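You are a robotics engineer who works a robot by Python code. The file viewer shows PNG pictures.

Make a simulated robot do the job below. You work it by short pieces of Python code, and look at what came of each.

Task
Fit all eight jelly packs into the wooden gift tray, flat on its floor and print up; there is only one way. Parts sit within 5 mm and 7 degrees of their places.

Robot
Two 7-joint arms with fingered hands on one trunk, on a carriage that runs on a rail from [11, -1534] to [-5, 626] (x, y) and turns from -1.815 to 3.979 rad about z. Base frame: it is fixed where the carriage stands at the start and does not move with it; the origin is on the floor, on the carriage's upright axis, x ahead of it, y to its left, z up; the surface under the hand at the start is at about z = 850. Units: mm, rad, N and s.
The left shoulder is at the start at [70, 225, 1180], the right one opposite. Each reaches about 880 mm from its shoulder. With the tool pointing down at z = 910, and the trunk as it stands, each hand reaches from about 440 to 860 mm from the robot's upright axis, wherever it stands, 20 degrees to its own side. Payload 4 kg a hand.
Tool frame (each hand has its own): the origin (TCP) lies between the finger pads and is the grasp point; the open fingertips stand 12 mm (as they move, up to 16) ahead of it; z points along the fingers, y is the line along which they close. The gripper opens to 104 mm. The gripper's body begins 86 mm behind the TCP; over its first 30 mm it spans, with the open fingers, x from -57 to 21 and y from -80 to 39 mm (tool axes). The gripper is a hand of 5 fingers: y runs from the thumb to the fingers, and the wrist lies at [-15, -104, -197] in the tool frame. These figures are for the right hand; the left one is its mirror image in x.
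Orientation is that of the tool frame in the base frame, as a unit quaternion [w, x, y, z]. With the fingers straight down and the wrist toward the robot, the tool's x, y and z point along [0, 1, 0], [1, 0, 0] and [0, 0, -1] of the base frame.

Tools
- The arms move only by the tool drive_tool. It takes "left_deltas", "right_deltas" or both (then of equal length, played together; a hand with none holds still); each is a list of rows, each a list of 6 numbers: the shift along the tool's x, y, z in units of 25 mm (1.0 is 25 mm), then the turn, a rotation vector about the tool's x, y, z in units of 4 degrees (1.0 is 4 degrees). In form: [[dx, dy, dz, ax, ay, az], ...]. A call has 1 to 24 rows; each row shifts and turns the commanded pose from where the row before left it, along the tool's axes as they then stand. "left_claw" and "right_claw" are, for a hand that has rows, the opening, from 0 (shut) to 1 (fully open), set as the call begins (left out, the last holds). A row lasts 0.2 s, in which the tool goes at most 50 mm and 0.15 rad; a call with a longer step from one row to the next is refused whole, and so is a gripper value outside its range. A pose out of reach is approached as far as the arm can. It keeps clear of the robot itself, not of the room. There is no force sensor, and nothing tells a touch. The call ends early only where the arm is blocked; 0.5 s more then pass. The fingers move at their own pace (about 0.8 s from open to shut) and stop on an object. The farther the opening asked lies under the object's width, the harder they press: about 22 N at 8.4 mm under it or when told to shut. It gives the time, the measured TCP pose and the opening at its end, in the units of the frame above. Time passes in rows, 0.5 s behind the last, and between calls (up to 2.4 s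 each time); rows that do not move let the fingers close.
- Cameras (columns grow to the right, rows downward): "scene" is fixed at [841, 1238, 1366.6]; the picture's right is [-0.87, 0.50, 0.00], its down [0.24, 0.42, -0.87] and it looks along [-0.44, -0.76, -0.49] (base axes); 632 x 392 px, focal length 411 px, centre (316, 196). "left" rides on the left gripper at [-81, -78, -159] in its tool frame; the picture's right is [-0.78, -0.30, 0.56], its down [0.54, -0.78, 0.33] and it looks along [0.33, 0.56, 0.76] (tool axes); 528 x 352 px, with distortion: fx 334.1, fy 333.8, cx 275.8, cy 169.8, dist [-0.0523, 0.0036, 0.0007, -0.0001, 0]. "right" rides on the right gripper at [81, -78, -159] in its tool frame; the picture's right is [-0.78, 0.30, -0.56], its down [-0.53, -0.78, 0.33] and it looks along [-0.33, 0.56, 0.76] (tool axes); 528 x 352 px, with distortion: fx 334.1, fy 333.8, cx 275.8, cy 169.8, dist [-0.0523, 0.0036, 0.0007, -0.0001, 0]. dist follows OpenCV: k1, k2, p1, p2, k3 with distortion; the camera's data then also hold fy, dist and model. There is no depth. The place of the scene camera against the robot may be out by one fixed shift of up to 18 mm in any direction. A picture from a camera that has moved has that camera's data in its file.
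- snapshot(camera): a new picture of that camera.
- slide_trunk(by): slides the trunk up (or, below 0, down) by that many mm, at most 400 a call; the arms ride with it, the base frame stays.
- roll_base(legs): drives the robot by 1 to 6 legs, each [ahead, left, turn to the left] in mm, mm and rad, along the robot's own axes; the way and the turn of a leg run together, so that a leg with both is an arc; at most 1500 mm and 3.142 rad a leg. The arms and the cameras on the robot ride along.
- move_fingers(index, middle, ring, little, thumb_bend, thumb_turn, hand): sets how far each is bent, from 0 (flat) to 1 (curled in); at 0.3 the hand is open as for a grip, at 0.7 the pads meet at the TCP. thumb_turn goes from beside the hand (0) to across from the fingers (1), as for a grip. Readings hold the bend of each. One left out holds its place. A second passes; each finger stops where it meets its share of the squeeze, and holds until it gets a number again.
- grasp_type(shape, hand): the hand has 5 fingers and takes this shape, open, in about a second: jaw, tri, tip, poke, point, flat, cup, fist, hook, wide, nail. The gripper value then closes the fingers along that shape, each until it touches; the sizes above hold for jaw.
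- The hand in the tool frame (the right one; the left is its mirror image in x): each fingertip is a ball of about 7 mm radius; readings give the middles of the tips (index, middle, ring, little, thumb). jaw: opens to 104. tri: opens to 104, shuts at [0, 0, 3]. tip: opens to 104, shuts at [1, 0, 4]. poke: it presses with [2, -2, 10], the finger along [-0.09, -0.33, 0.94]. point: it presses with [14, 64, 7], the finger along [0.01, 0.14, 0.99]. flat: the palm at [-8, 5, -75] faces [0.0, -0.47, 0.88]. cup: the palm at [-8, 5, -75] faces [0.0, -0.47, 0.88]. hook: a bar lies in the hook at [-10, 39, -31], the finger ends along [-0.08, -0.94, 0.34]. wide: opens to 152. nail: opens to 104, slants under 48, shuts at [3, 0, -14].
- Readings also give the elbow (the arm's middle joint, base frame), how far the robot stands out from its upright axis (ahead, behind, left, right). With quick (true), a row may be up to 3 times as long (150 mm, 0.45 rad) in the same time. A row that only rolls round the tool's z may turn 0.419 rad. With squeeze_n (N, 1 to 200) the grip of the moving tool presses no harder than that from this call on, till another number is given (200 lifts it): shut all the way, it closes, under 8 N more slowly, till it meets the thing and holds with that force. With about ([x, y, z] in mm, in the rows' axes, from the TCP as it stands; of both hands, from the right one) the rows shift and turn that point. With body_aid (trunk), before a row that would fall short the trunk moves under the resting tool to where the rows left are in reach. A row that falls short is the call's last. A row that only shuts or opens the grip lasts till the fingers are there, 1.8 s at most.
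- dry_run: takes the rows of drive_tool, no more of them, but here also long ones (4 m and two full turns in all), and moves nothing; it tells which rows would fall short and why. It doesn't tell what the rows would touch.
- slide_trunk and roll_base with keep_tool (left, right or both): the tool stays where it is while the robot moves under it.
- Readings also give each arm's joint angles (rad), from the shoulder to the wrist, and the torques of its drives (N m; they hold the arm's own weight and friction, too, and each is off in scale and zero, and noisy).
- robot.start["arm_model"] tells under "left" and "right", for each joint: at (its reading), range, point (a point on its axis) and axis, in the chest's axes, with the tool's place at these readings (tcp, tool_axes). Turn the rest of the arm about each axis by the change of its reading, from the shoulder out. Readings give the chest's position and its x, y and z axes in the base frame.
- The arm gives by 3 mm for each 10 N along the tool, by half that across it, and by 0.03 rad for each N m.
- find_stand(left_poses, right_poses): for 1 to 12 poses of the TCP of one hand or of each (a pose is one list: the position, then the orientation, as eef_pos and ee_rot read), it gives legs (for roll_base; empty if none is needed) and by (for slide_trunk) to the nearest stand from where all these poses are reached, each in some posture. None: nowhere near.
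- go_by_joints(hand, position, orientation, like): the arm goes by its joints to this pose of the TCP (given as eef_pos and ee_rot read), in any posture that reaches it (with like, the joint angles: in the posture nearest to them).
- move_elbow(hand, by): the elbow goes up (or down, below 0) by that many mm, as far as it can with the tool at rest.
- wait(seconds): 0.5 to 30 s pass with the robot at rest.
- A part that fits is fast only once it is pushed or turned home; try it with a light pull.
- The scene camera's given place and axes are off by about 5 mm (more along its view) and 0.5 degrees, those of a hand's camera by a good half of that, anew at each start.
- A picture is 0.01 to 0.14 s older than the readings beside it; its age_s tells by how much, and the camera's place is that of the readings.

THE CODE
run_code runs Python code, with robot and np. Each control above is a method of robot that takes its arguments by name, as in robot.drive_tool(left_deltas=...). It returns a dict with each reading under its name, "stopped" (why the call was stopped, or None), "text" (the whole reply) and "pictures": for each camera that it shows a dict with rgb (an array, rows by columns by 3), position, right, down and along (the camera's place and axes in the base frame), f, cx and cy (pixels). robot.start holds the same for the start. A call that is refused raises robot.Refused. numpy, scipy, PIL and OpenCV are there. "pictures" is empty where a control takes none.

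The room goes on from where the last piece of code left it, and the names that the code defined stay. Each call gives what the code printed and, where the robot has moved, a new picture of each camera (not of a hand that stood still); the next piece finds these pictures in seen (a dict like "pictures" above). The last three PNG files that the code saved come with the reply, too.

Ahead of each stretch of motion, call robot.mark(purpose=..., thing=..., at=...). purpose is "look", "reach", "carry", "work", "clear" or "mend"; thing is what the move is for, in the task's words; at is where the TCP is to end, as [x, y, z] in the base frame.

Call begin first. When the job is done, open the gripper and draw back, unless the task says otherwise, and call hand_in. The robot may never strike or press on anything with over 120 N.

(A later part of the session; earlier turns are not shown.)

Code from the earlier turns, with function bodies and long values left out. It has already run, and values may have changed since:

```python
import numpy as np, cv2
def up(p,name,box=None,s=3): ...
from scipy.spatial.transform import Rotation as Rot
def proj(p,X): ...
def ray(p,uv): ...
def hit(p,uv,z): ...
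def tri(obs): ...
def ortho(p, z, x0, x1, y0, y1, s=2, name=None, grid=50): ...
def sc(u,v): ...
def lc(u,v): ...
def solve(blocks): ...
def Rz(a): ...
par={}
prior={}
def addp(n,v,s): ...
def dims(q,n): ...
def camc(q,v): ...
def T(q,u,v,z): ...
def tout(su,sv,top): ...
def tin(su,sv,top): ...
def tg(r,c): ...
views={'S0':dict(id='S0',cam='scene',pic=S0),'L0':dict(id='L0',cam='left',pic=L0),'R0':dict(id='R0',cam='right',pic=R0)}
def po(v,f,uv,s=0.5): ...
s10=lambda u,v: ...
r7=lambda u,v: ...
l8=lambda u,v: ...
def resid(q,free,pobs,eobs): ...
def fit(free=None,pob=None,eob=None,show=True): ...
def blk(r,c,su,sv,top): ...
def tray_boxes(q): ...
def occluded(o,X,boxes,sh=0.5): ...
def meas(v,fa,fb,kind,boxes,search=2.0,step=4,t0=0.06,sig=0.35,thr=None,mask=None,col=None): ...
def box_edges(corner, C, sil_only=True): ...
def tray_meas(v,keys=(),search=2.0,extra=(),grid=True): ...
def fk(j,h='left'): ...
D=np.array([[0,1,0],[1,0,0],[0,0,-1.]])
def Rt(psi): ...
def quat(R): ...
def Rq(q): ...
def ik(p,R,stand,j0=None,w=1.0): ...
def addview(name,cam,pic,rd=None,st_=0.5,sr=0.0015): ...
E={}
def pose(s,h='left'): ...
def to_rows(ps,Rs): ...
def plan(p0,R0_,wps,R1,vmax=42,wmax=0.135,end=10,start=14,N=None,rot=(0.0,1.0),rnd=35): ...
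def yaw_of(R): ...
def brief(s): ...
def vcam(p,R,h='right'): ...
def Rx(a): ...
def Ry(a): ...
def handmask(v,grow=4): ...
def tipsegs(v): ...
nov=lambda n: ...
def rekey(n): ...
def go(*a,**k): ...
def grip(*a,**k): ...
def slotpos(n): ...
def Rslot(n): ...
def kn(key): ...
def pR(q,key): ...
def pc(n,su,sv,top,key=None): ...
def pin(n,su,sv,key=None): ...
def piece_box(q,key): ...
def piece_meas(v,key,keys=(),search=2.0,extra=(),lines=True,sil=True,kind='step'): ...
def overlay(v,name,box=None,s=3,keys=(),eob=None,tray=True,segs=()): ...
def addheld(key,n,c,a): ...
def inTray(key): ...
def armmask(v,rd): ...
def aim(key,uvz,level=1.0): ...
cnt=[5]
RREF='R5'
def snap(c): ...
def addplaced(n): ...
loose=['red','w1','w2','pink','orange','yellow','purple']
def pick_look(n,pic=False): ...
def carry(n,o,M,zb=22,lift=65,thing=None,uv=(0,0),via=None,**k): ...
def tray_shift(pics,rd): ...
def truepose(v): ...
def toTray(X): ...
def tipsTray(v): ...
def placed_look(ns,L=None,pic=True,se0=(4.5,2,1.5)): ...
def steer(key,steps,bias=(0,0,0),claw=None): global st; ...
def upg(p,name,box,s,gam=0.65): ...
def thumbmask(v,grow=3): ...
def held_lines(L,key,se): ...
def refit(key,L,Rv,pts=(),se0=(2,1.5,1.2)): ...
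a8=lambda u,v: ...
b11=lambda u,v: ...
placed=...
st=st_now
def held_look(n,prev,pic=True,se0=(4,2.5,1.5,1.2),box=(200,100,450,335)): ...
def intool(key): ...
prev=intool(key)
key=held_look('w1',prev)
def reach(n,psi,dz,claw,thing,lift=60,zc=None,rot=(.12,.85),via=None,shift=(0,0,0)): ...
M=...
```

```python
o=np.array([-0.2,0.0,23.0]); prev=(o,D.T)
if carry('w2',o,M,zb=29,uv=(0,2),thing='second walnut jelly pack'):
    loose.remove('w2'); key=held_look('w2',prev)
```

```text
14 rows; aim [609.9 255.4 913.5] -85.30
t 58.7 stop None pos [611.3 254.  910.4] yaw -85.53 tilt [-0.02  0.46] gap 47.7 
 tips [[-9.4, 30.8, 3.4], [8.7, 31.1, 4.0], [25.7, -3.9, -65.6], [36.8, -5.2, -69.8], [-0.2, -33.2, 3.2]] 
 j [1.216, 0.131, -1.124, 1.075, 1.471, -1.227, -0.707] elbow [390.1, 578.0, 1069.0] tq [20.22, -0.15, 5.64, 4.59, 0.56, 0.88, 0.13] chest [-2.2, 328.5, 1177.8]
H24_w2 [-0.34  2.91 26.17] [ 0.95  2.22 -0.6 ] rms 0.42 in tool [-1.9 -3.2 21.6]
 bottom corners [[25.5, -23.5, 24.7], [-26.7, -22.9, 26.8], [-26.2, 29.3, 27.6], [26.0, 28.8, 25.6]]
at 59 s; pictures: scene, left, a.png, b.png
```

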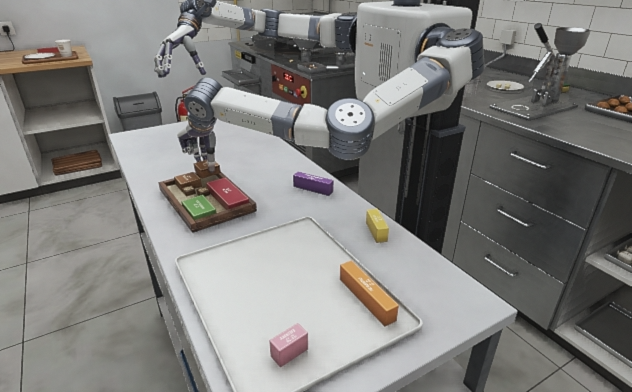

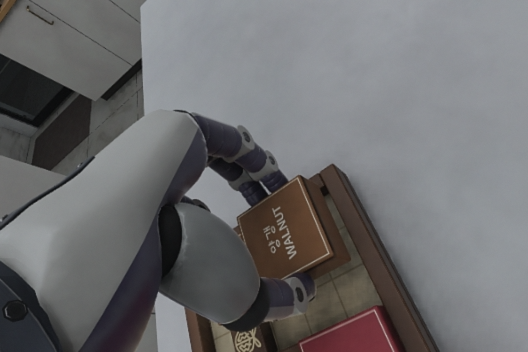

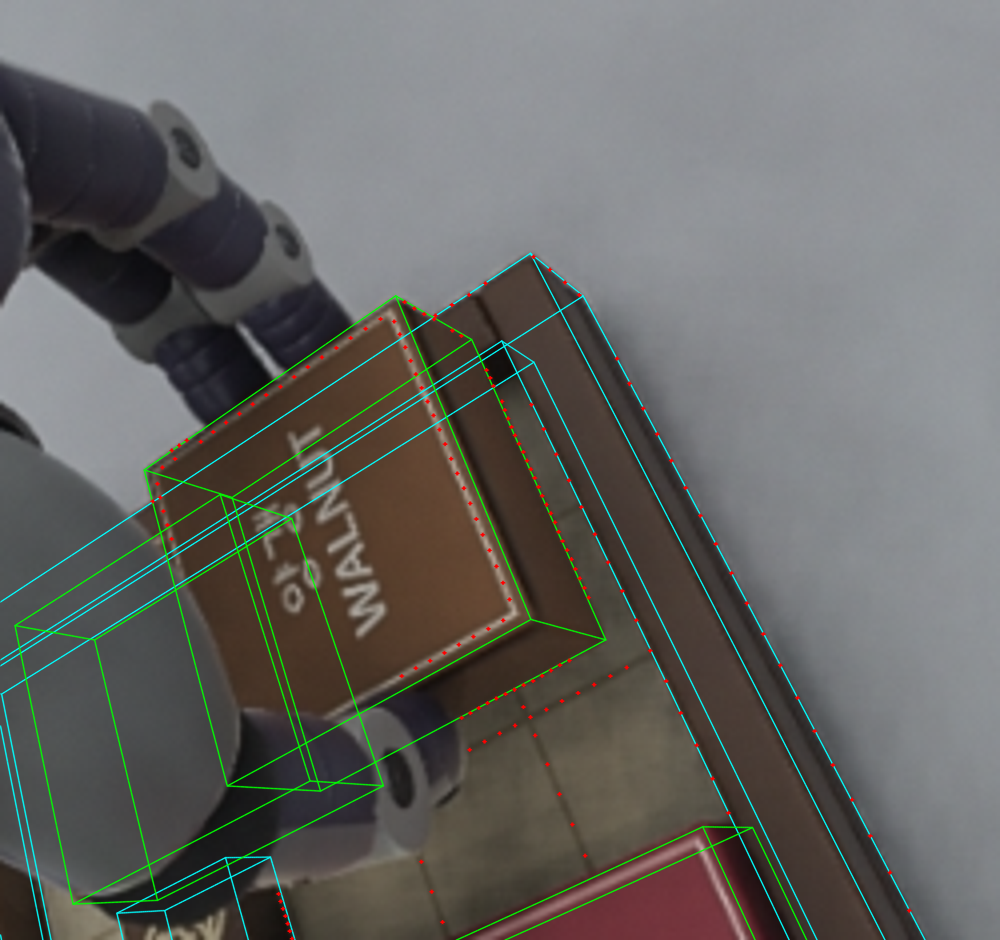

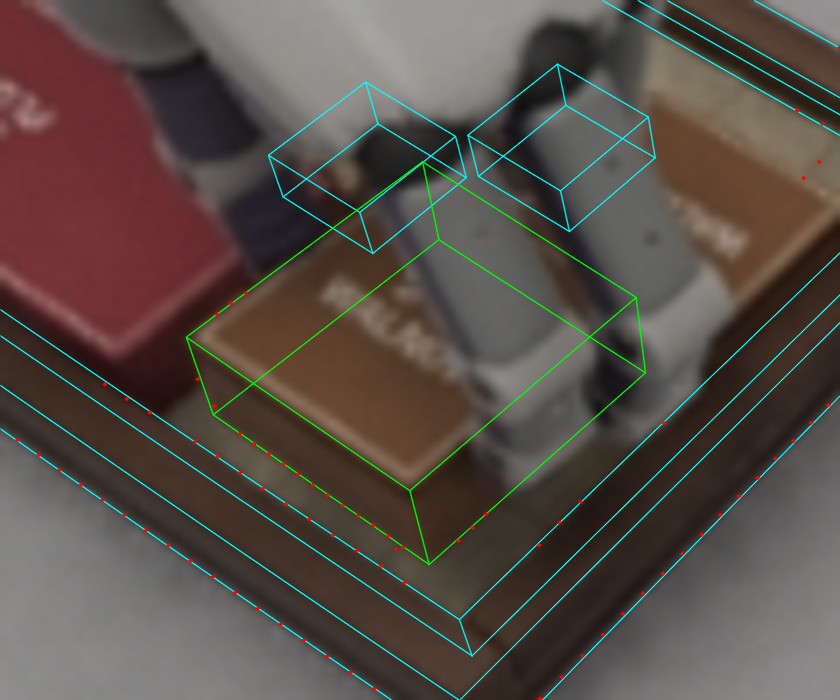

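```python
prev=intool(key)
steer(key,[((-0.1,2.6,24.5),.6),((0.1,2.3,21),1),((0.8,2.0,17.5),1),((1.0,1.8,13.5),1),((0.9,1.6,9),1)])
key=held_look('w2',prev)
```

```text
aim [611.8 253.1 893.3]
t 60.1 stop None pos [612.1 254.4 895.3] yaw -84.96 tilt [ 2.08 -0.37] gap 47.5 
 tips [[-9.4, 30.8, 3.4], [9.1, 30.5, 4.3], [25.7, -3.9, -65.6], [36.8, -5.2, -69.8], [-0.4, -32.2, 2.9]] 
 j [1.18, 0.148, -1.131, 1.112, 1.433, -1.171, -0.705] elbow [382.6, 587.2, 1056.5] tq [20.41, -0.67, 5.88, 4.68, 0.51, 0.93, 0.07] chest [-2.2, 328.5, 1177.8]
H25_w2 [ 1.26  1.87 10.33] [0.14 0.09 0.19] rms 0.60 in tool [-1.5 -2.2 21.3]
 bottom corners [[27.5, -24.2, 10.2], [-24.8, -24.3, 10.3], [-25.0, 27.9, 10.4], [27.3, 28.1, 10.3]]
at 60 s; pictures: scene, left, a.png, b.png
```

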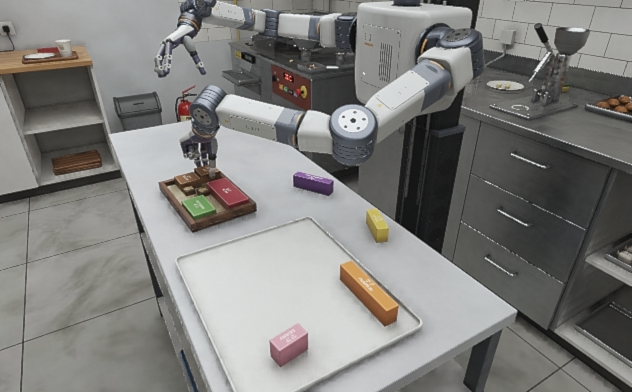

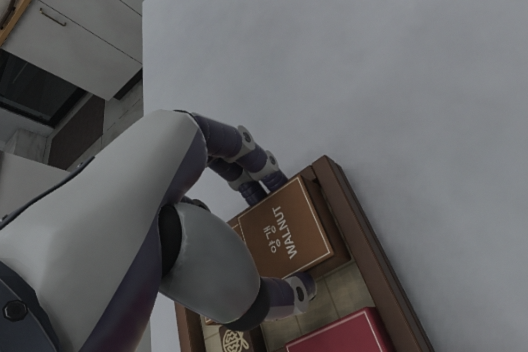

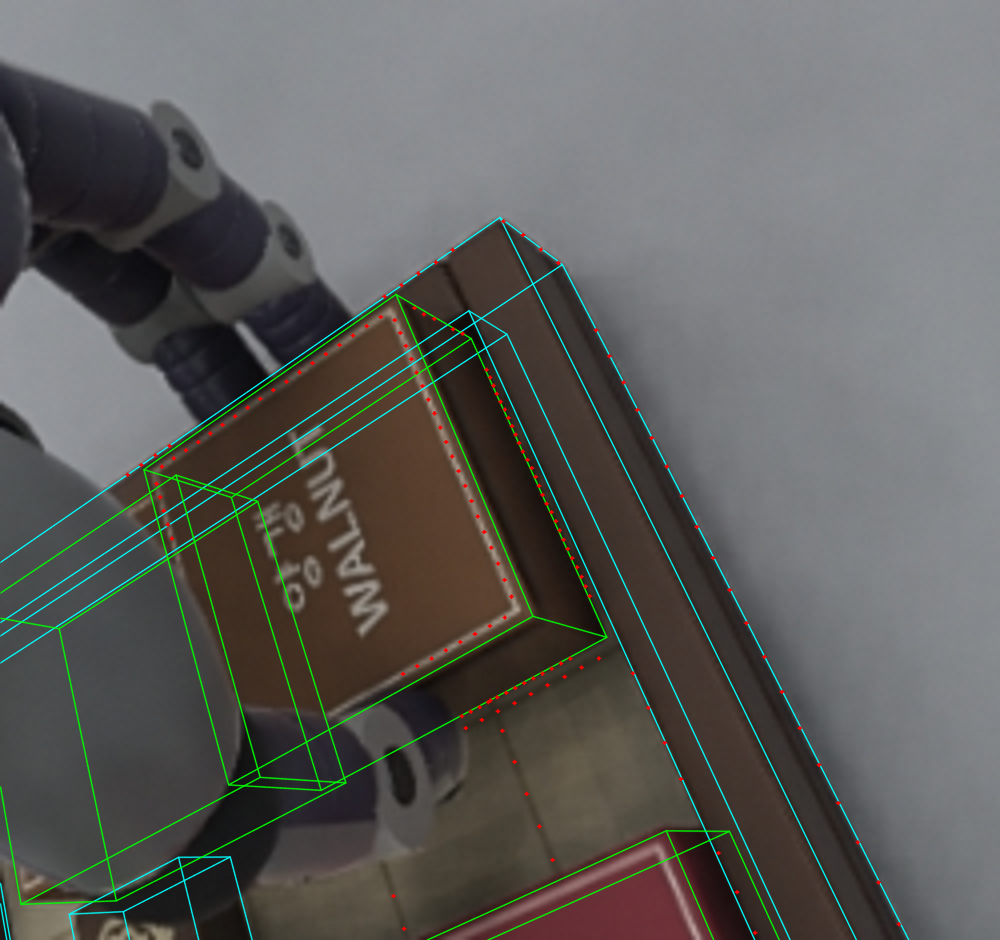

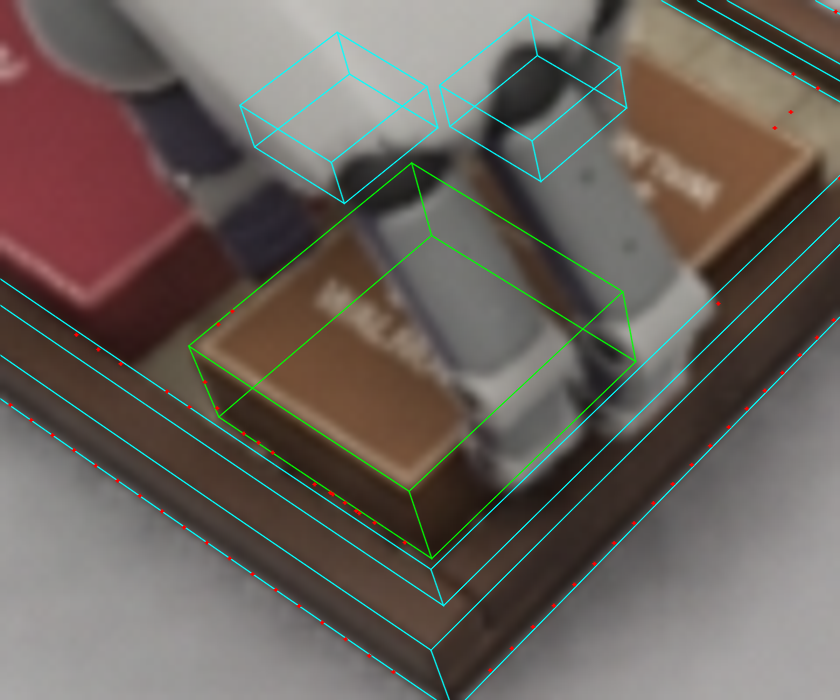

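```python
steer(key,[((0.3,0.4,7.5),0),((-0.3,-0.6,5),0),((-0.4,-0.8,3.2),0)])
robot.mark(purpose='clear',thing='second walnut jelly pack',at=list(slotpos('w2')+[0,0,80]))
grip(59/104)
placed_look('w2')
```

```text
aim [610.7 251.6 888.2]
t 61.0 stop None pos [609.5 250.8 888.5] yaw -84.84 tilt [ 2.19 -0.25] gap 47.2 
 tips [[-9.4, 30.8, 3.4], [9.1, 30.5, 4.3], [25.7, -3.9, -65.6], [36.8, -5.2, -69.8], [0.3, -32.6, 2.5]] 
 j [1.169, 0.143, -1.136, 1.11, 1.424, -1.161, -0.703] elbow [383.4, 583.4, 1057.5] tq [19.5, -1.73, 5.52, 5.04, 0.77, 1.13, 0.12] chest [-2.3, 328.9, 1177.8]
t 62.4 stop None pos [608.6 250.6 889.1] yaw -84.84 tilt [ 2.19 -0.25] gap 59.8 
 tips [[-9.0, 37.1, 4.3], [9.5, 37.1, 4.2], [25.1, -5.7, -58.2], [36.8, -8.2, -64.9], [0.3, -38.1, 2.4]] 
 j [1.169, 0.141, -1.136, 1.112, 1.424, -1.159, -0.703] elbow [383.4, 583.4, 1057.5] tq [19.93, -0.35, 5.51, 4.32, 0.54, 0.78, 0.1] chest [-2.3, 328.6, 1177.8]
w2P [0.11 1.33] yaw -0.13
L26 rms 1.24 tips [[-50.4, -119.3, 22.7], [-31.9, -119.3, 23.4], [-41.2, -44.1, 23.8]]
at 62 s; pictures: scene, left, a.png
```

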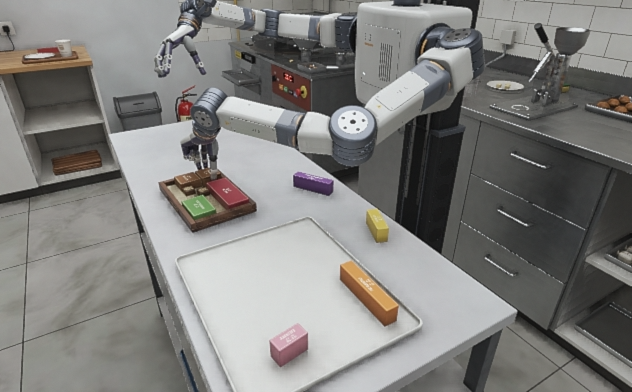

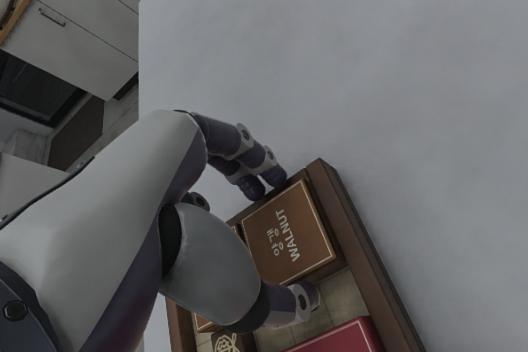

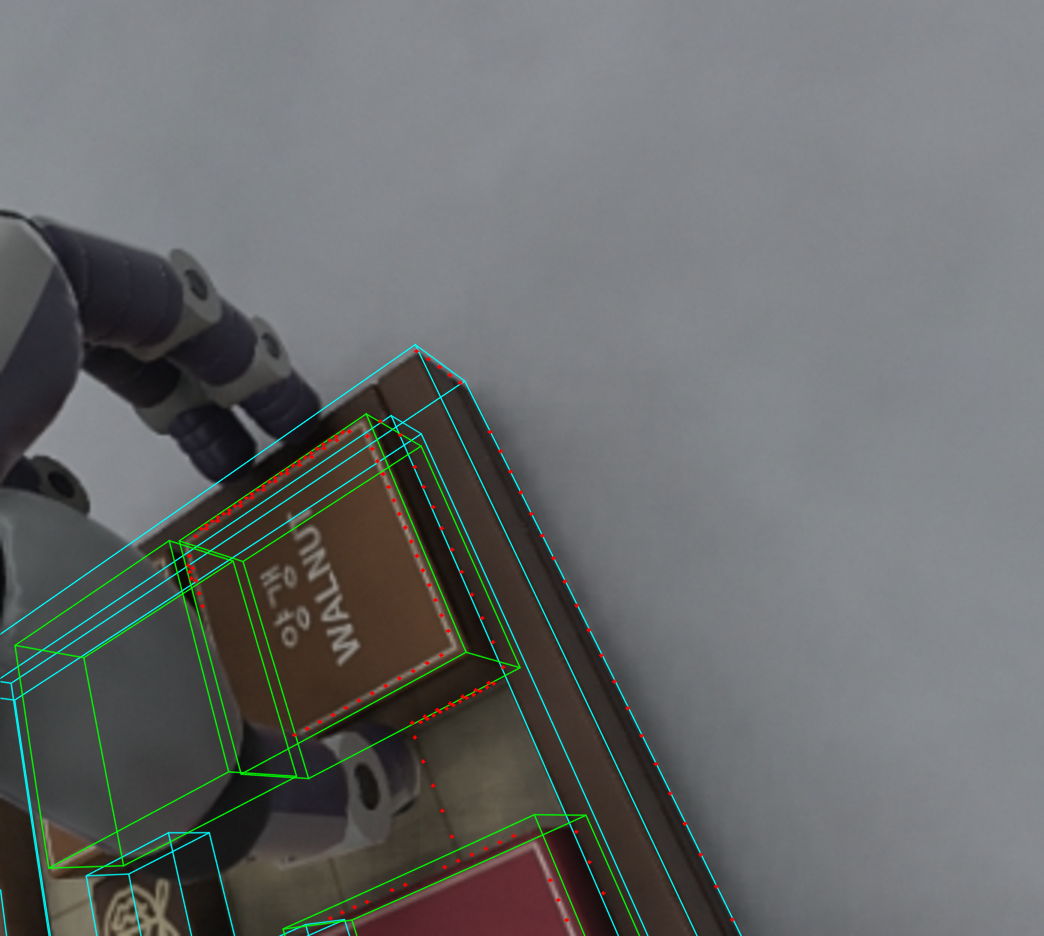

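```python
def view_init(L,keys):
    best=None; free=[m for m in par if m.startswith(L+'_')]
    for t in [(0,0,0),(0,-2,0),(0,2,0),(2,0,0),(-2,0,0),(1.5,-1.5,0),(-1.5,-1.5,0),(1.5,1.5,0),(-1.5,1.5,0)]:
        for k in range(3): par[f'{L}_t{k}']=t[k]; par[f'{L}_r{k}']=0
        for se in (2.5,1.5):
            eo=tray_meas(L,keys,search=se)+sum([piece_meas(L,j,keys,search=se,sil=False) for j in keys[:-1]],[]); r=fit(free=free,pob=[],eob=eo,show=False)
        sc_=(np.abs(r.fun)<1).sum()-(np.abs(r.fun)>2).sum()
        if best is None or sc_>best[0]: best=(sc_,{m:par[m] for m in free})
    par.update(best[1])
def placed_look(ns,L=None,pic=True,se0=(4.5,2,1.5)):
    ns=[ns] if isinstance(ns,str) else ns
    ks=[n+'P' if n+'P' in placed else addplaced(n) for n in ns]
    if L is None:
        cnt[0]+=1; L=f'L{cnt[0]}'; addview(L,'left',snap('left'),st,1.2); handmask(L)
    view_init(L,placed)
    for it,se in enumerate(se0):
        E[L]=tray_meas(L,placed,search=1.5)+sum([piece_meas(L,j,placed,search=se if j in ks else 1.5,sil=it==2) for j in placed],[])
        r=fit(free=[m for m in par if m.startswith((L+'_',)+tuple(k+'_' for k in ks))],pob=[],eob=E[L],show=False)
    for k in ks: d,rv=inTray(k); print(k,d[:2].round(2),'yaw',rv[2].round(2))
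    print(L,'rms %.2f'%np.sqrt(np.mean(r.fun**2)),'view',np.round([par[f'{L}_t{k}'] for k in range(3)],1),'tips',tipsTray(L).round(1).tolist())
    if pic: overlay(L,'a.png',(180,40,528,352),3,keys=placed)
placed_look('w2','L26')
```

```text
w2P [ 0.13 -0.82] yaw -0.11
L26 rms 0.86 view [-0.7  1.8  1.1] tips [[-50.2, -121.6, 22.4], [-31.7, -121.6, 23.1], [-41.1, -46.4, 23.7]]
at 62 s; pictures: a.png
```

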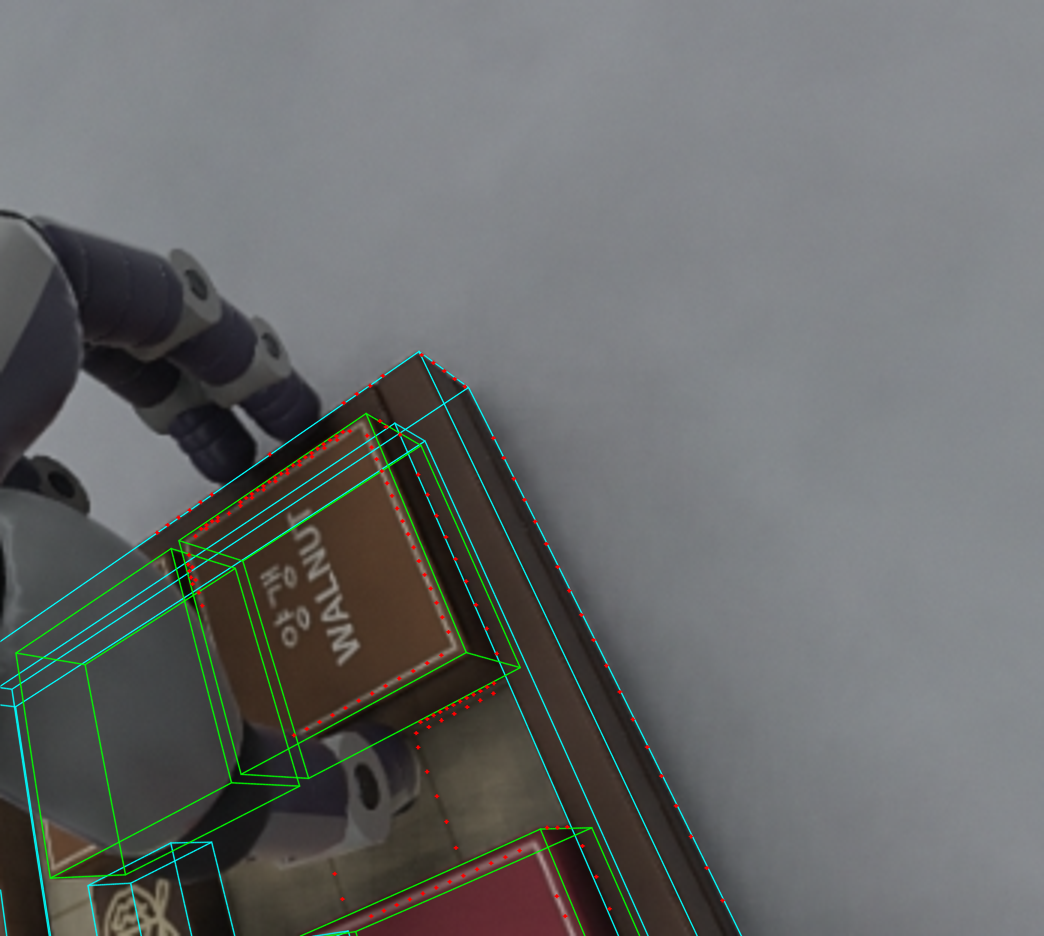

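```python
g=pc('pink',0,0,1)(par); p,R=pose(st); print(g,np.degrees(par['pink_a']))
w_a=[[p[0],p[1],955],[g[0]-3,g[1]-25,955]]
ra=plan(p,R,w_a,Rt(85),vmax=45,wmax=0.147,start=12,end=25,rot=(.04,1)); print(len(ra))
d=robot.dry_run(left_deltas=ra[:24]); print(d['text'])
big=[]
ps=[p,np.array(w_a[0])]+list(np.linspace(w_a[0],[g[0],g[1],955],9)[1:])+[g+[0,0,-4]]
Rs=[R,Rt(-85)]+[Rt(a) for a in np.linspace(-85,99.7,9)[1:]]+[Rt(99.7)]
print(robot.dry_run(left_deltas=to_rows(ps,Rs))['text'])
```

```text
[671.63060407 855.2507389  889.51291257] 99.72560405409149
22
every row is in reach
left fingertips at the last pose, as now bent (base frame): [[680.0, 866.0, 949.0], [662.0, 868.0, 949.0], [643.0, 827.0, 1011.0], [631.0, 826.0, 1018.0], [665.0, 792.0, 950.0]]
every row is in reach
left fingertips at the last pose, as now bent (base frame): [[674.0, 893.0, 879.0], [656.0, 890.0, 879.0], [648.0, 845.0, 941.0], [636.0, 841.0, 948.0], [678.0, 818.0, 880.0]]
at 62 s; pictures: scene
```

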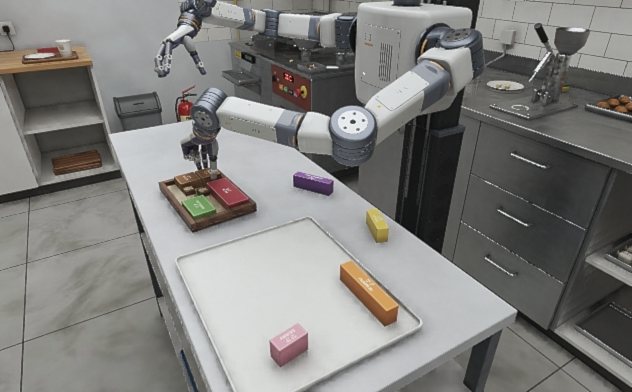

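```python
robot.mark(purpose='reach',thing='pink jelly pack',at=list(g+[0,0,-4]))
go(w_a,Rt(85),vmax=45,wmax=0.147,start=12,end=25,rot=(.04,1))
go([[g[0],g[1],935],g+[0,0,-4]],Rt(np.degrees(par['pink_a'])),claw=44/104,vmax=30,start=20,end=6,rot=(0,.5))
o,M,e=pick_look('pink',True)
if e<1 and np.abs(o[:2]).max()<3.5: grip(17/104,18)
```

```text
22 rows; aim [668.6 830.3 955. ] 85.00
t 67.2 stop None pos [669.5 828.9 951.5] yaw 85.07 tilt [ 0.09 -0.46] gap 59.8 
 tips [[-9.0, 37.1, 4.3], [9.5, 37.1, 4.2], [25.1, -6.5, -55.7], [35.5, -8.9, -61.8], [0.3, -38.1, 2.4]] 
 j [1.237, 0.693, -0.939, 0.967, 0.473, -1.749, 1.518] elbow [328.3, 756.2, 1104.5] tq [18.78, 3.59, 3.73, 4.16, -0.73, 0.29, 0.13] chest [-2.3, 328.5, 1179.2]
5 rows; aim [671.6 855.3 885.5] 99.73
t 68.7 stop None pos [670.8 857.1 887.7] yaw 99.76 tilt [-0.26  0.32] gap 44.8 
 tips [[-8.5, 28.6, 4.1], [8.8, 28.9, 4.2], [25.1, -6.5, -55.7], [36.4, -8.4, -60.6], [0.2, -29.8, 2.9]] 
 j [1.246, 0.536, -0.939, 0.562, 0.386, -1.637, 1.66] elbow [357.3, 712.7, 1094.1] tq [20.1, 4.0, 1.85, 4.32, -0.64, 0.04, 0.12] chest [-2.7, 328.4, 1179.2]
pink in tool [-0.4 -1.3 31.4] yaw diff -0.03 rms 0.37 103 view [1.3 1.1 0.6]
t 70.1 stop None pos [670.9 857.1 887.3] yaw 99.76 tilt [-0.26  0.32] gap 22.7 
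 tips [[-8.4, 18.2, 3.9], [8.9, 17.4, 2.7], [25.0, -6.8, -61.5], [35.5, -7.7, -68.4], [-0.1, -17.5, 2.0]] 
 j [1.246, 0.536, -0.939, 0.564, 0.386, -1.637, 1.66] elbow [357.3, 712.7, 1094.1] tq [20.42, 3.47, 1.88, 4.12, -0.71, 0.11, 0.09] chest [-2.5, 328.5, 1179.2]
at 70 s; pictures: scene, left, a.png
```

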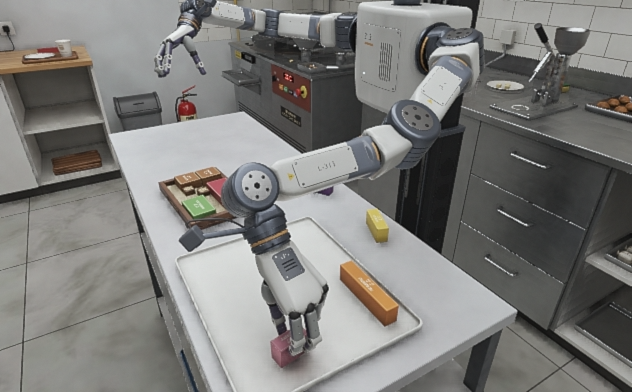

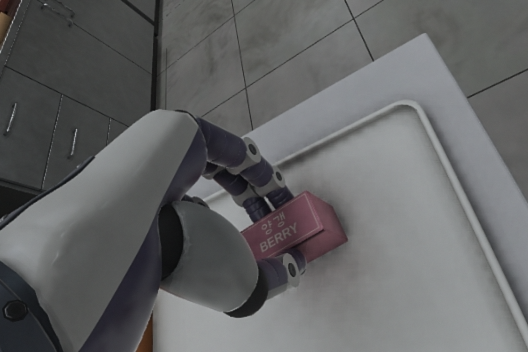

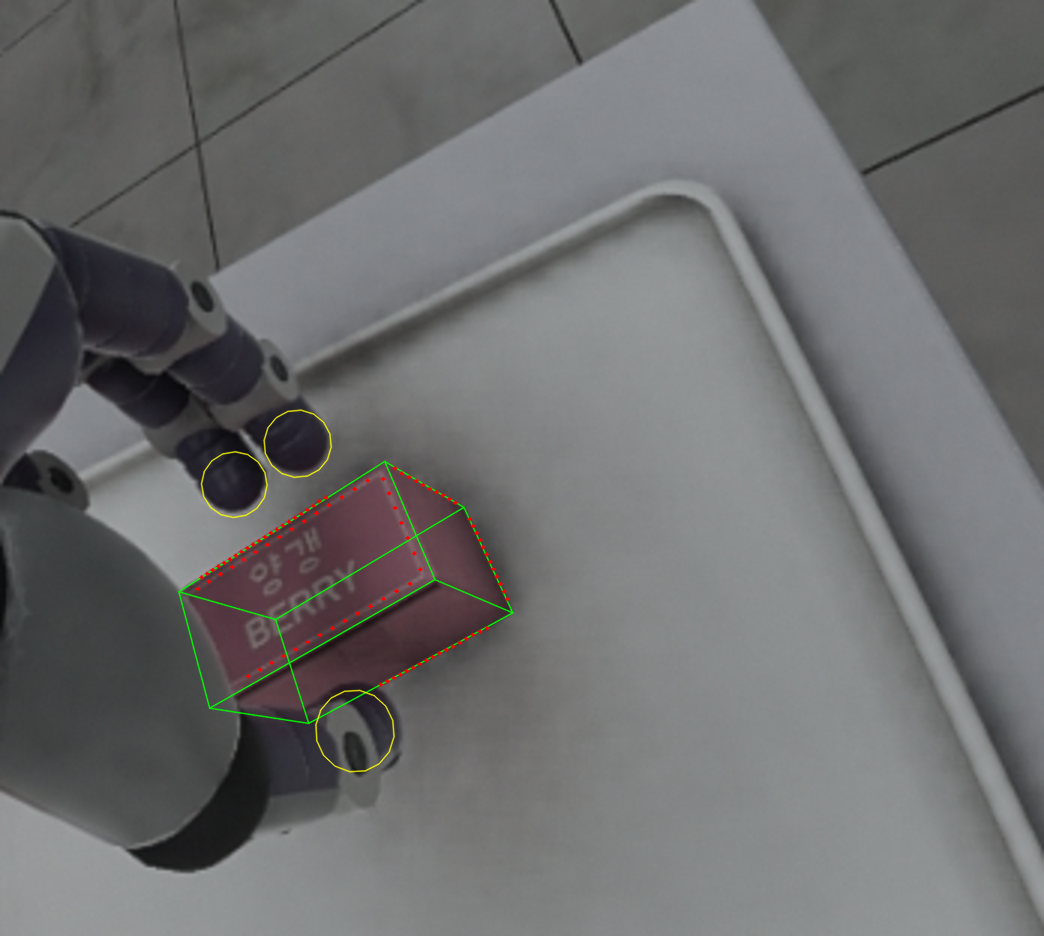

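```python
o=np.array([-0.4,0.0,31.4]); prev=(o,D.T)
if carry('pink',o,M,zb=29,uv=(1.5,0),thing='pink jelly pack'):
    loose.remove('pink'); key=held_look('pink',prev)
```

```text
19 rows; aim [672.  340.3 921.9] 4.70
t 74.4 stop None pos [672.7 340.2 921.7] yaw 4.78 tilt [ 0.17 -0.16] gap 22.3 
 tips [[-7.7, 16.0, 4.3], [8.9, 17.4, 2.7], [25.1, -3.6, -66.1], [37.2, -6.0, -70.9], [-0.5, -18.7, 2.9]] 
 j [1.203, 0.206, -1.189, 1.333, 0.569, -1.45, 1.079] elbow [386.5, 604.0, 1067.2] tq [19.5, 0.24, 5.92, 3.67, -0.61, 0.67, 0.05] chest [-2.7, 328.2, 1179.6]
H28_pink [ 2.75  0.05 27.06] [0.1  4.69 0.35] rms 0.75 in tool [-0.8 -1.1 33.1]
 bottom corners [[15.2, 26.3, 26.1], [15.5, -26.0, 26.0], [-9.7, -26.2, 28.0], [-10.0, 26.1, 28.1]]
at 74 s; pictures: scene, left, a.png, b.png
```

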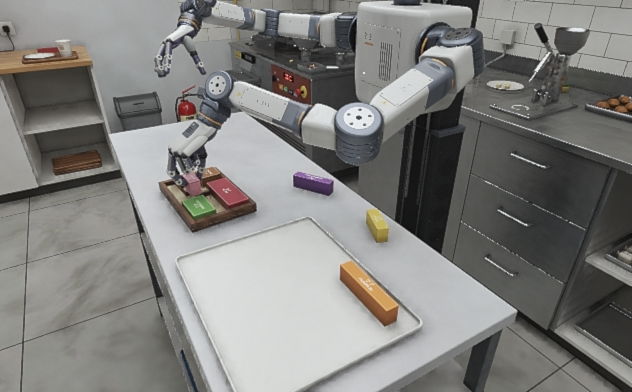

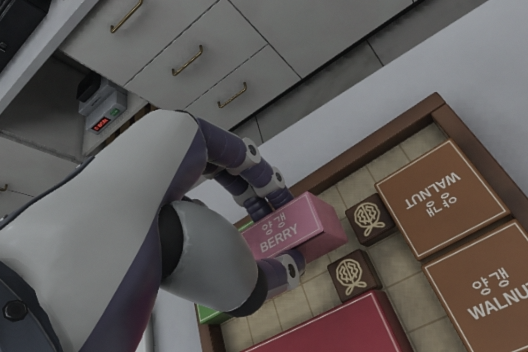

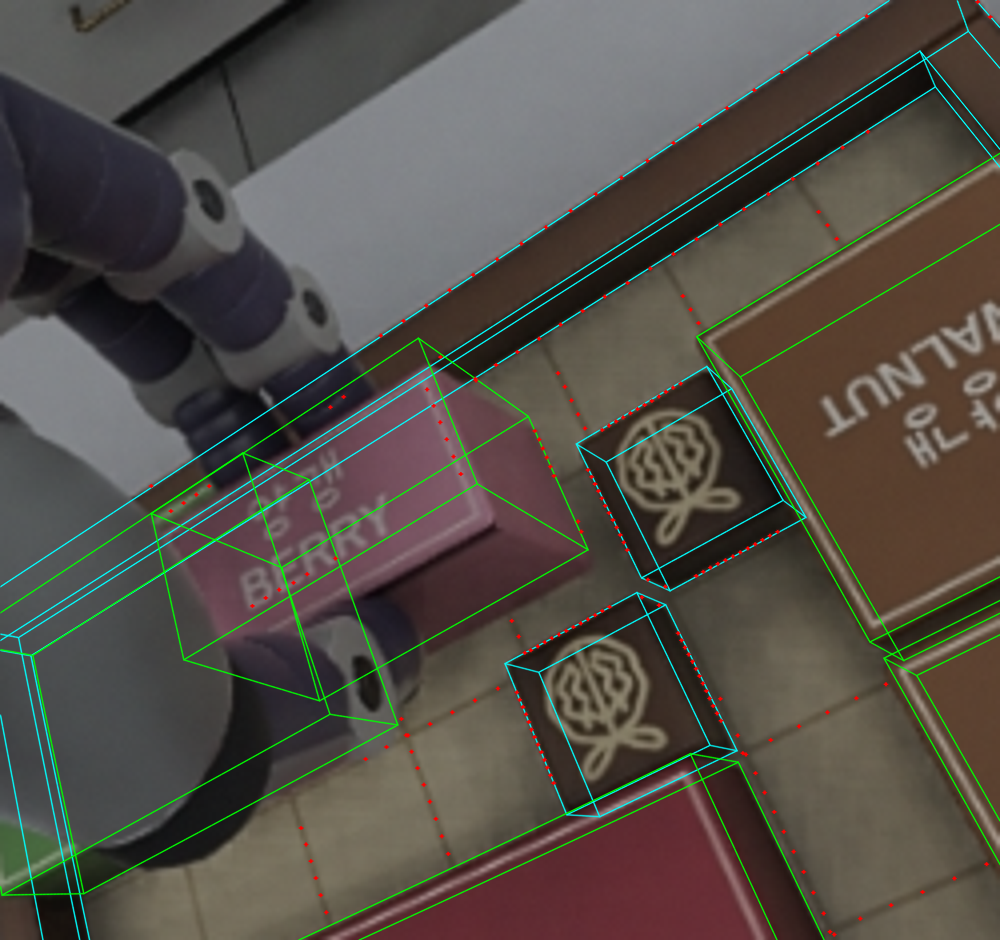

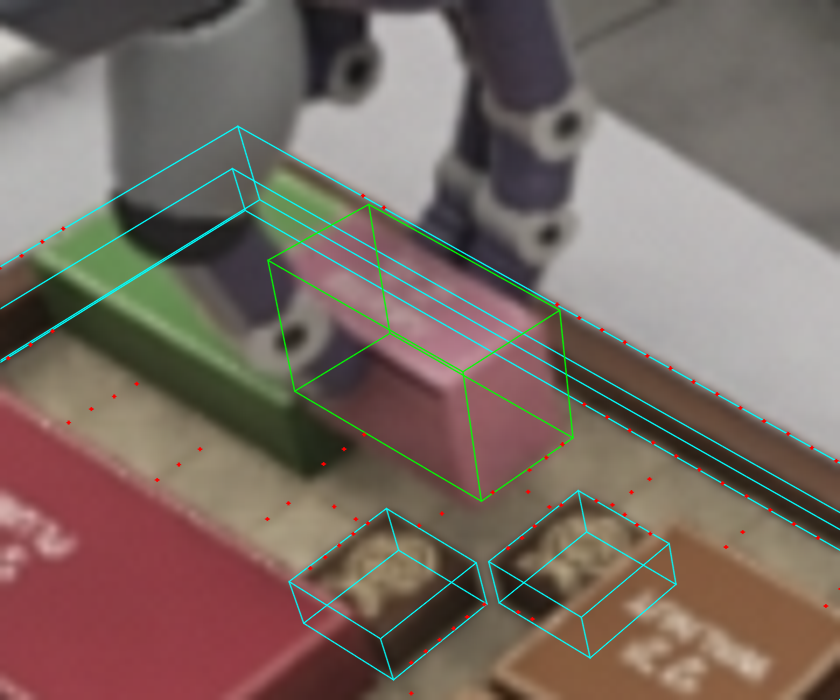

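```python
def held_init(key,L,Rv):
    n=kn(key); free=[m for m in par if m.startswith(key+'_')]; x0={m:par[m] for m in free}; best=None; keys=placed+[key]
    for k in ('_r0','_r1'): prior[key+k]=(0,0.1)
    Rp=pR(par,key)
    for du in (0,-2,2,-4,4):
        for dv in (0,-2,2):
            par.update(x0); d=Rp@[du,dv,0]; par[key+'_x']+=d[0]; par[key+'_y']+=d[1]
            for se in (2.5,1.5):
                eo=held_lines(L,key,se)+piece_meas(L,key,keys,search=se,lines=False)+piece_meas(Rv,key,keys,search=1.2,lines=False)
                r=fit(free=free,pob=[],eob=eo,show=False)
            e=np.abs(r.fun[:-6]); sc_=np.sum(np.exp(-e**2))
            if best is None or sc_>best[0]: best=(sc_,{m:par[m] for m in free})
    par.update(best[1]); return best[0]
p,R=truepose('L28'); c=p+R@prev[0]; par[key+'_x'],par[key+'_y'],par[key+'_z']=c; par[key+'_r0']=par[key+'_r1']=0
print(held_init(key,'L28','R28')); refit(key,'L28','R28',se0=(1.5,1.2))
def show_held(key,box=(200,100,450,335)):
    i=key[1:].split('_')[0]; L,Rv='L'+i,'R'+i
    overlay(L,'a.png',box,4,keys=placed+[key]); c=proj(camc(par,views[Rv]),pc(kn(key),0,0,.5,key)(par))[0].astype(int)
    overlay(Rv,'b.png',(max(c[0]-60,0),c[1]-50,max(c[0]-60,0)+120,c[1]+50),7,keys=[key])
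show_held(key)
```

```text
67.74672449107523
H28_pink [ 0.19 -0.33 28.69] [ 0.31  0.44 -1.21] rms 0.75 in tool [-1.2 -3.7 31.4]
 bottom corners [[13.4, 25.5, 28.7], [12.2, -26.7, 28.4], [-13.0, -26.2, 28.6], [-11.9, 26.1, 28.9]]
at 74 s; pictures: a.png, b.png
```

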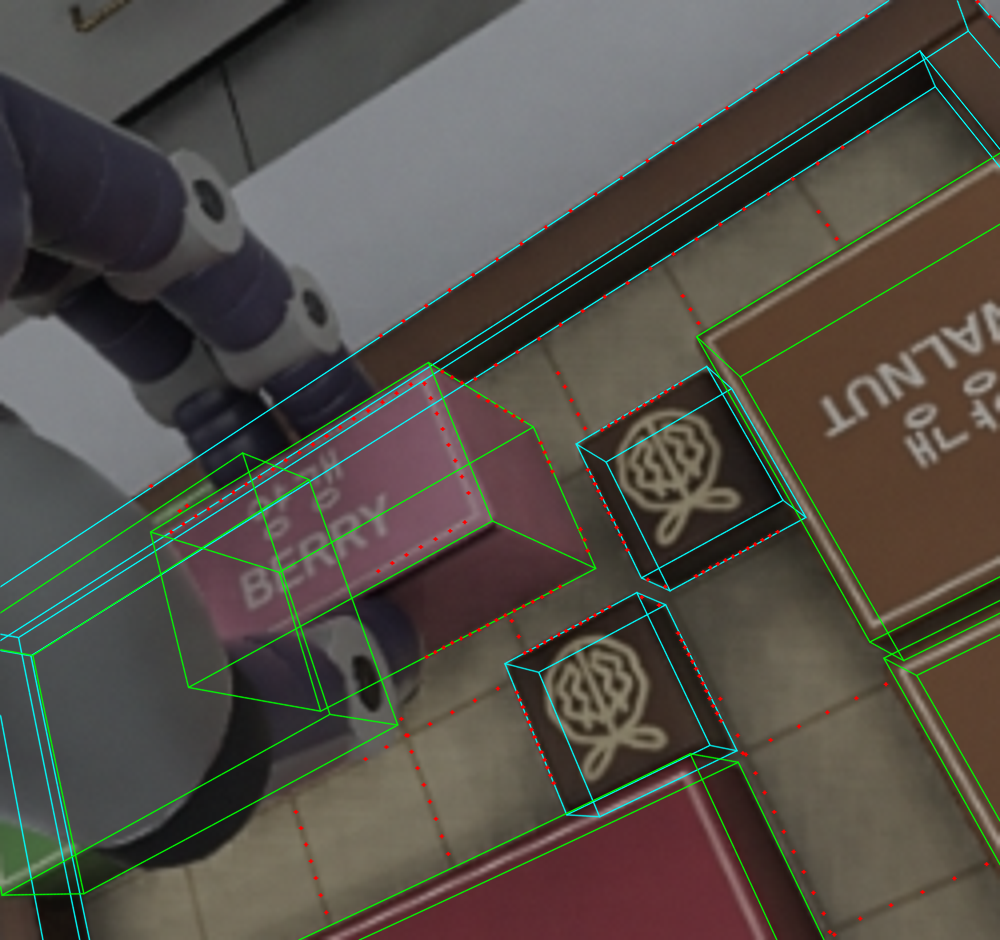

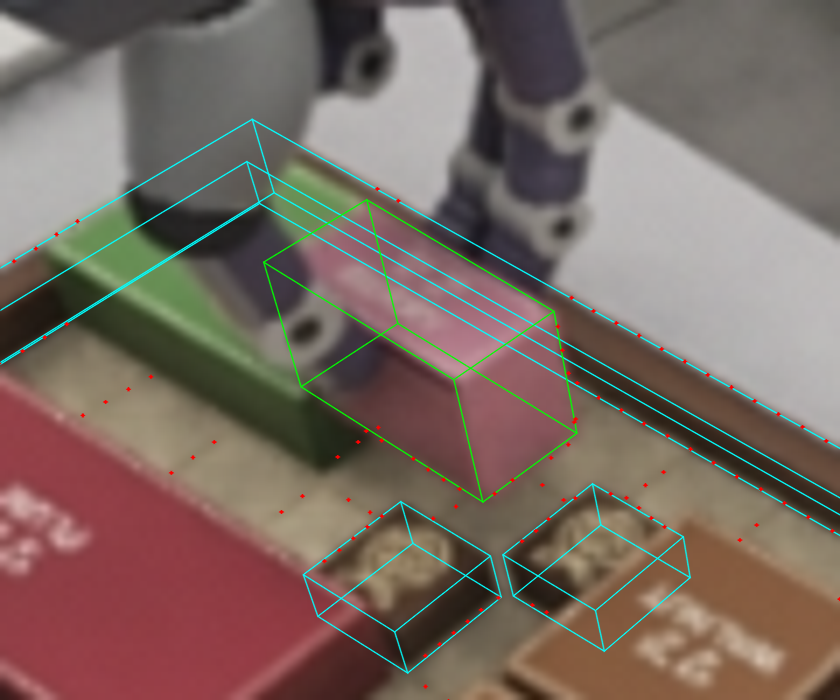

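```python
prev=intool(key)
steer(key,[((0.7,-0.5,26.5),.8),((1.1,-0.5,22),1),((1.2,0.3,17.5),1),((1.2,0.4,13),1),((1.0,0.4,8),1)])
key=held_look('pink',prev,se0=(2,1.5,1.2))
```

```text
aim [673.2 341.2 901. ]
t 75.8 stop None pos [673.4 340.6 900.9] yaw 5.75 tilt [ 0.59 -0.38] gap 22.8 
 tips [[-7.7, 16.0, 4.3], [9.5, 17.6, 4.1], [25.1, -3.6, -66.1], [37.2, -6.0, -70.9], [-0.1, -18.5, 2.2]] 
 j [1.169, 0.208, -1.199, 1.325, 0.534, -1.421, 1.107] elbow [380.3, 605.5, 1054.0] tq [19.63, -0.02, 5.57, 3.94, -0.67, 0.38, 0.09] chest [-2.5, 328.3, 1179.6]
H29_pink [-3.07 -4.88 17.28] [ 1.88 -1.14  1.36] rms 0.65 in tool [-4.6 -7.1 21.4]
 bottom corners [[8.9, 21.5, 18.4], [10.2, -30.7, 16.7], [-15.1, -31.3, 16.2], [-16.3, 20.9, 17.9]]
at 76 s; pictures: scene, left, a.png, b.png
```

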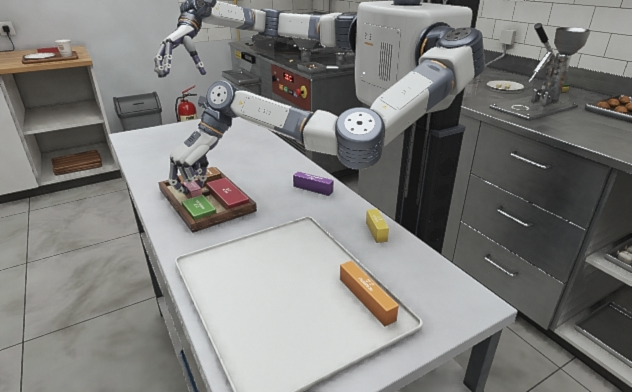

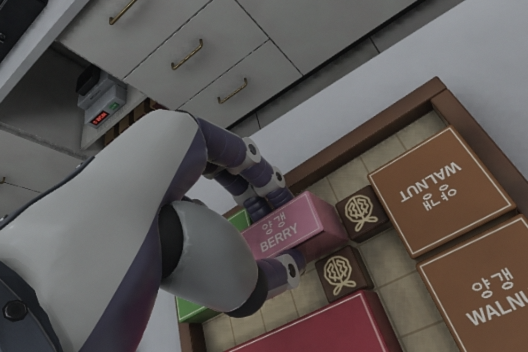

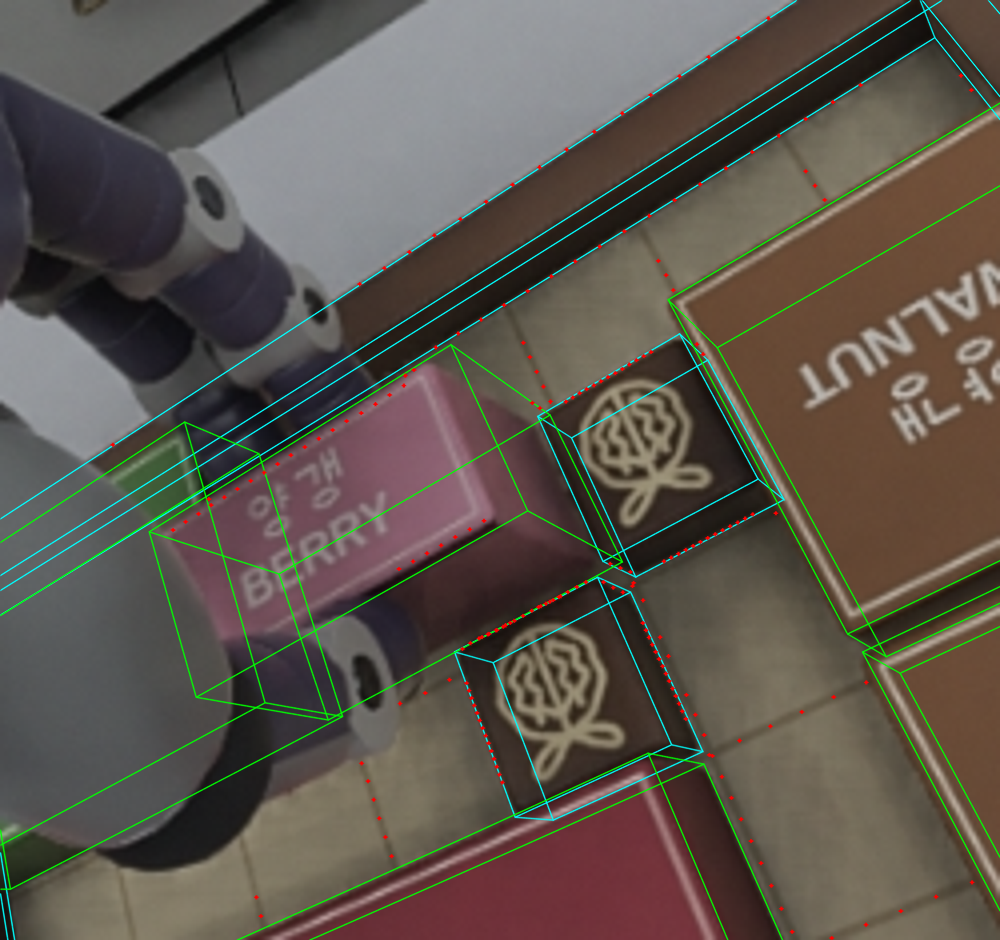

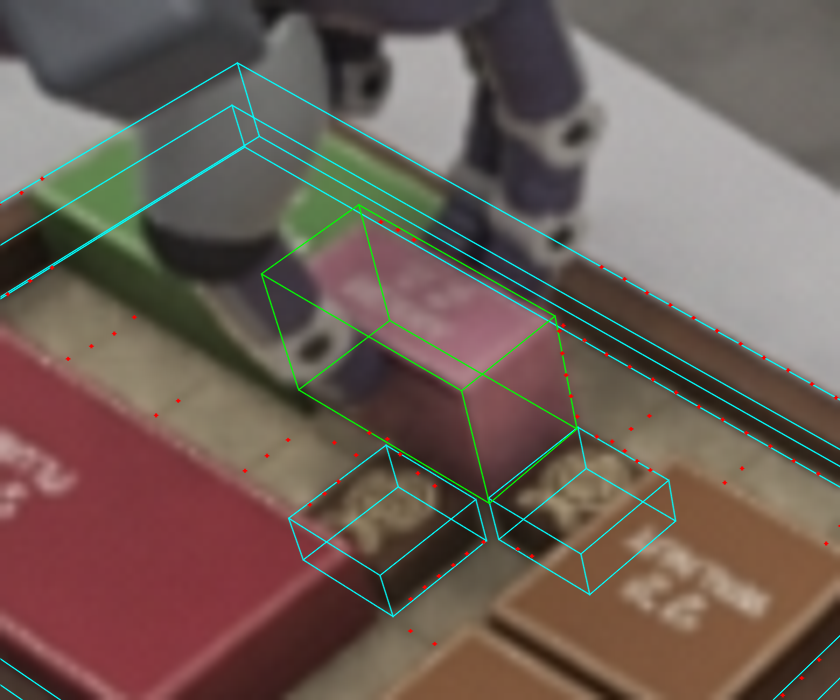

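```python
def set_held(key,prev):
    L='L'+key[1:].split('_')[0]; p,R=truepose(L); c=p+R@prev[0]; M=R@prev[1]; a=np.arctan2(M[1,0],M[0,0]); r=Rot.from_matrix(Rz(a).T@M).as_rotvec()
    for k,v in zip(('x','y','z','a','r0','r1'),(*c,a,*r[:2])): par[f'{key}_{k}']=v
def held_same(n,prev,key=None):
    if key is None:
        cnt[0]+=1;i=cnt[0]; key=f'H{i}_{n}'; addview(f'L{i}','left',snap('left'),st,1.0); handmask(f'L{i}'); addheld(key,n,[0,0,0],0)
        addview(f'R{i}','right',snap('right'),st,0.8); armmask(f'R{i}',st)
        for k in range(3):
            for w in 'tr': addp(f'R{i}_{w}{k}',par[f'{RREF}_{w}{k}'],0.8 if w=='t' else 0.0015)
    L='L'+key[1:].split('_')[0]; Rv='R'+L[1:]; set_held(key,prev); view_init(L,placed+[key]); set_held(key,prev)
    fit(free=[m for m in par if m.startswith(Rv+'_')],pob=[],eob=tray_meas(Rv,placed+[key]),show=False)
    eo=held_lines(L,key,3); E[L]=tray_meas(L,placed+[key],search=1.5)+eo
    res=[np.round(np.mean(((proj(camc(par,views[L]),e[1](par)+e[3][:,None]*(e[2](par)-e[1](par)))-e[4])*e[5]).sum(1)),2) for e in eo]
    d,rv=inTray(key); print(key,d.round(2),rv.round(2),'line residuals px',[float(x) for x in res],'tips',tipsTray(L).round(1).tolist())
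    show_held(key); return key
key=held_same('pink',prev,key)
```

```text
H29_pink [ 0.51 -1.74  7.35] [ 0.44 -0.06 -0.44] line residuals px [2.51, -0.29] tips [[47.0, -8.0, 34.7], [48.4, 9.2, 34.9], [12.4, -0.8, 36.4]]
at 76 s; pictures: a.png, b.png
```

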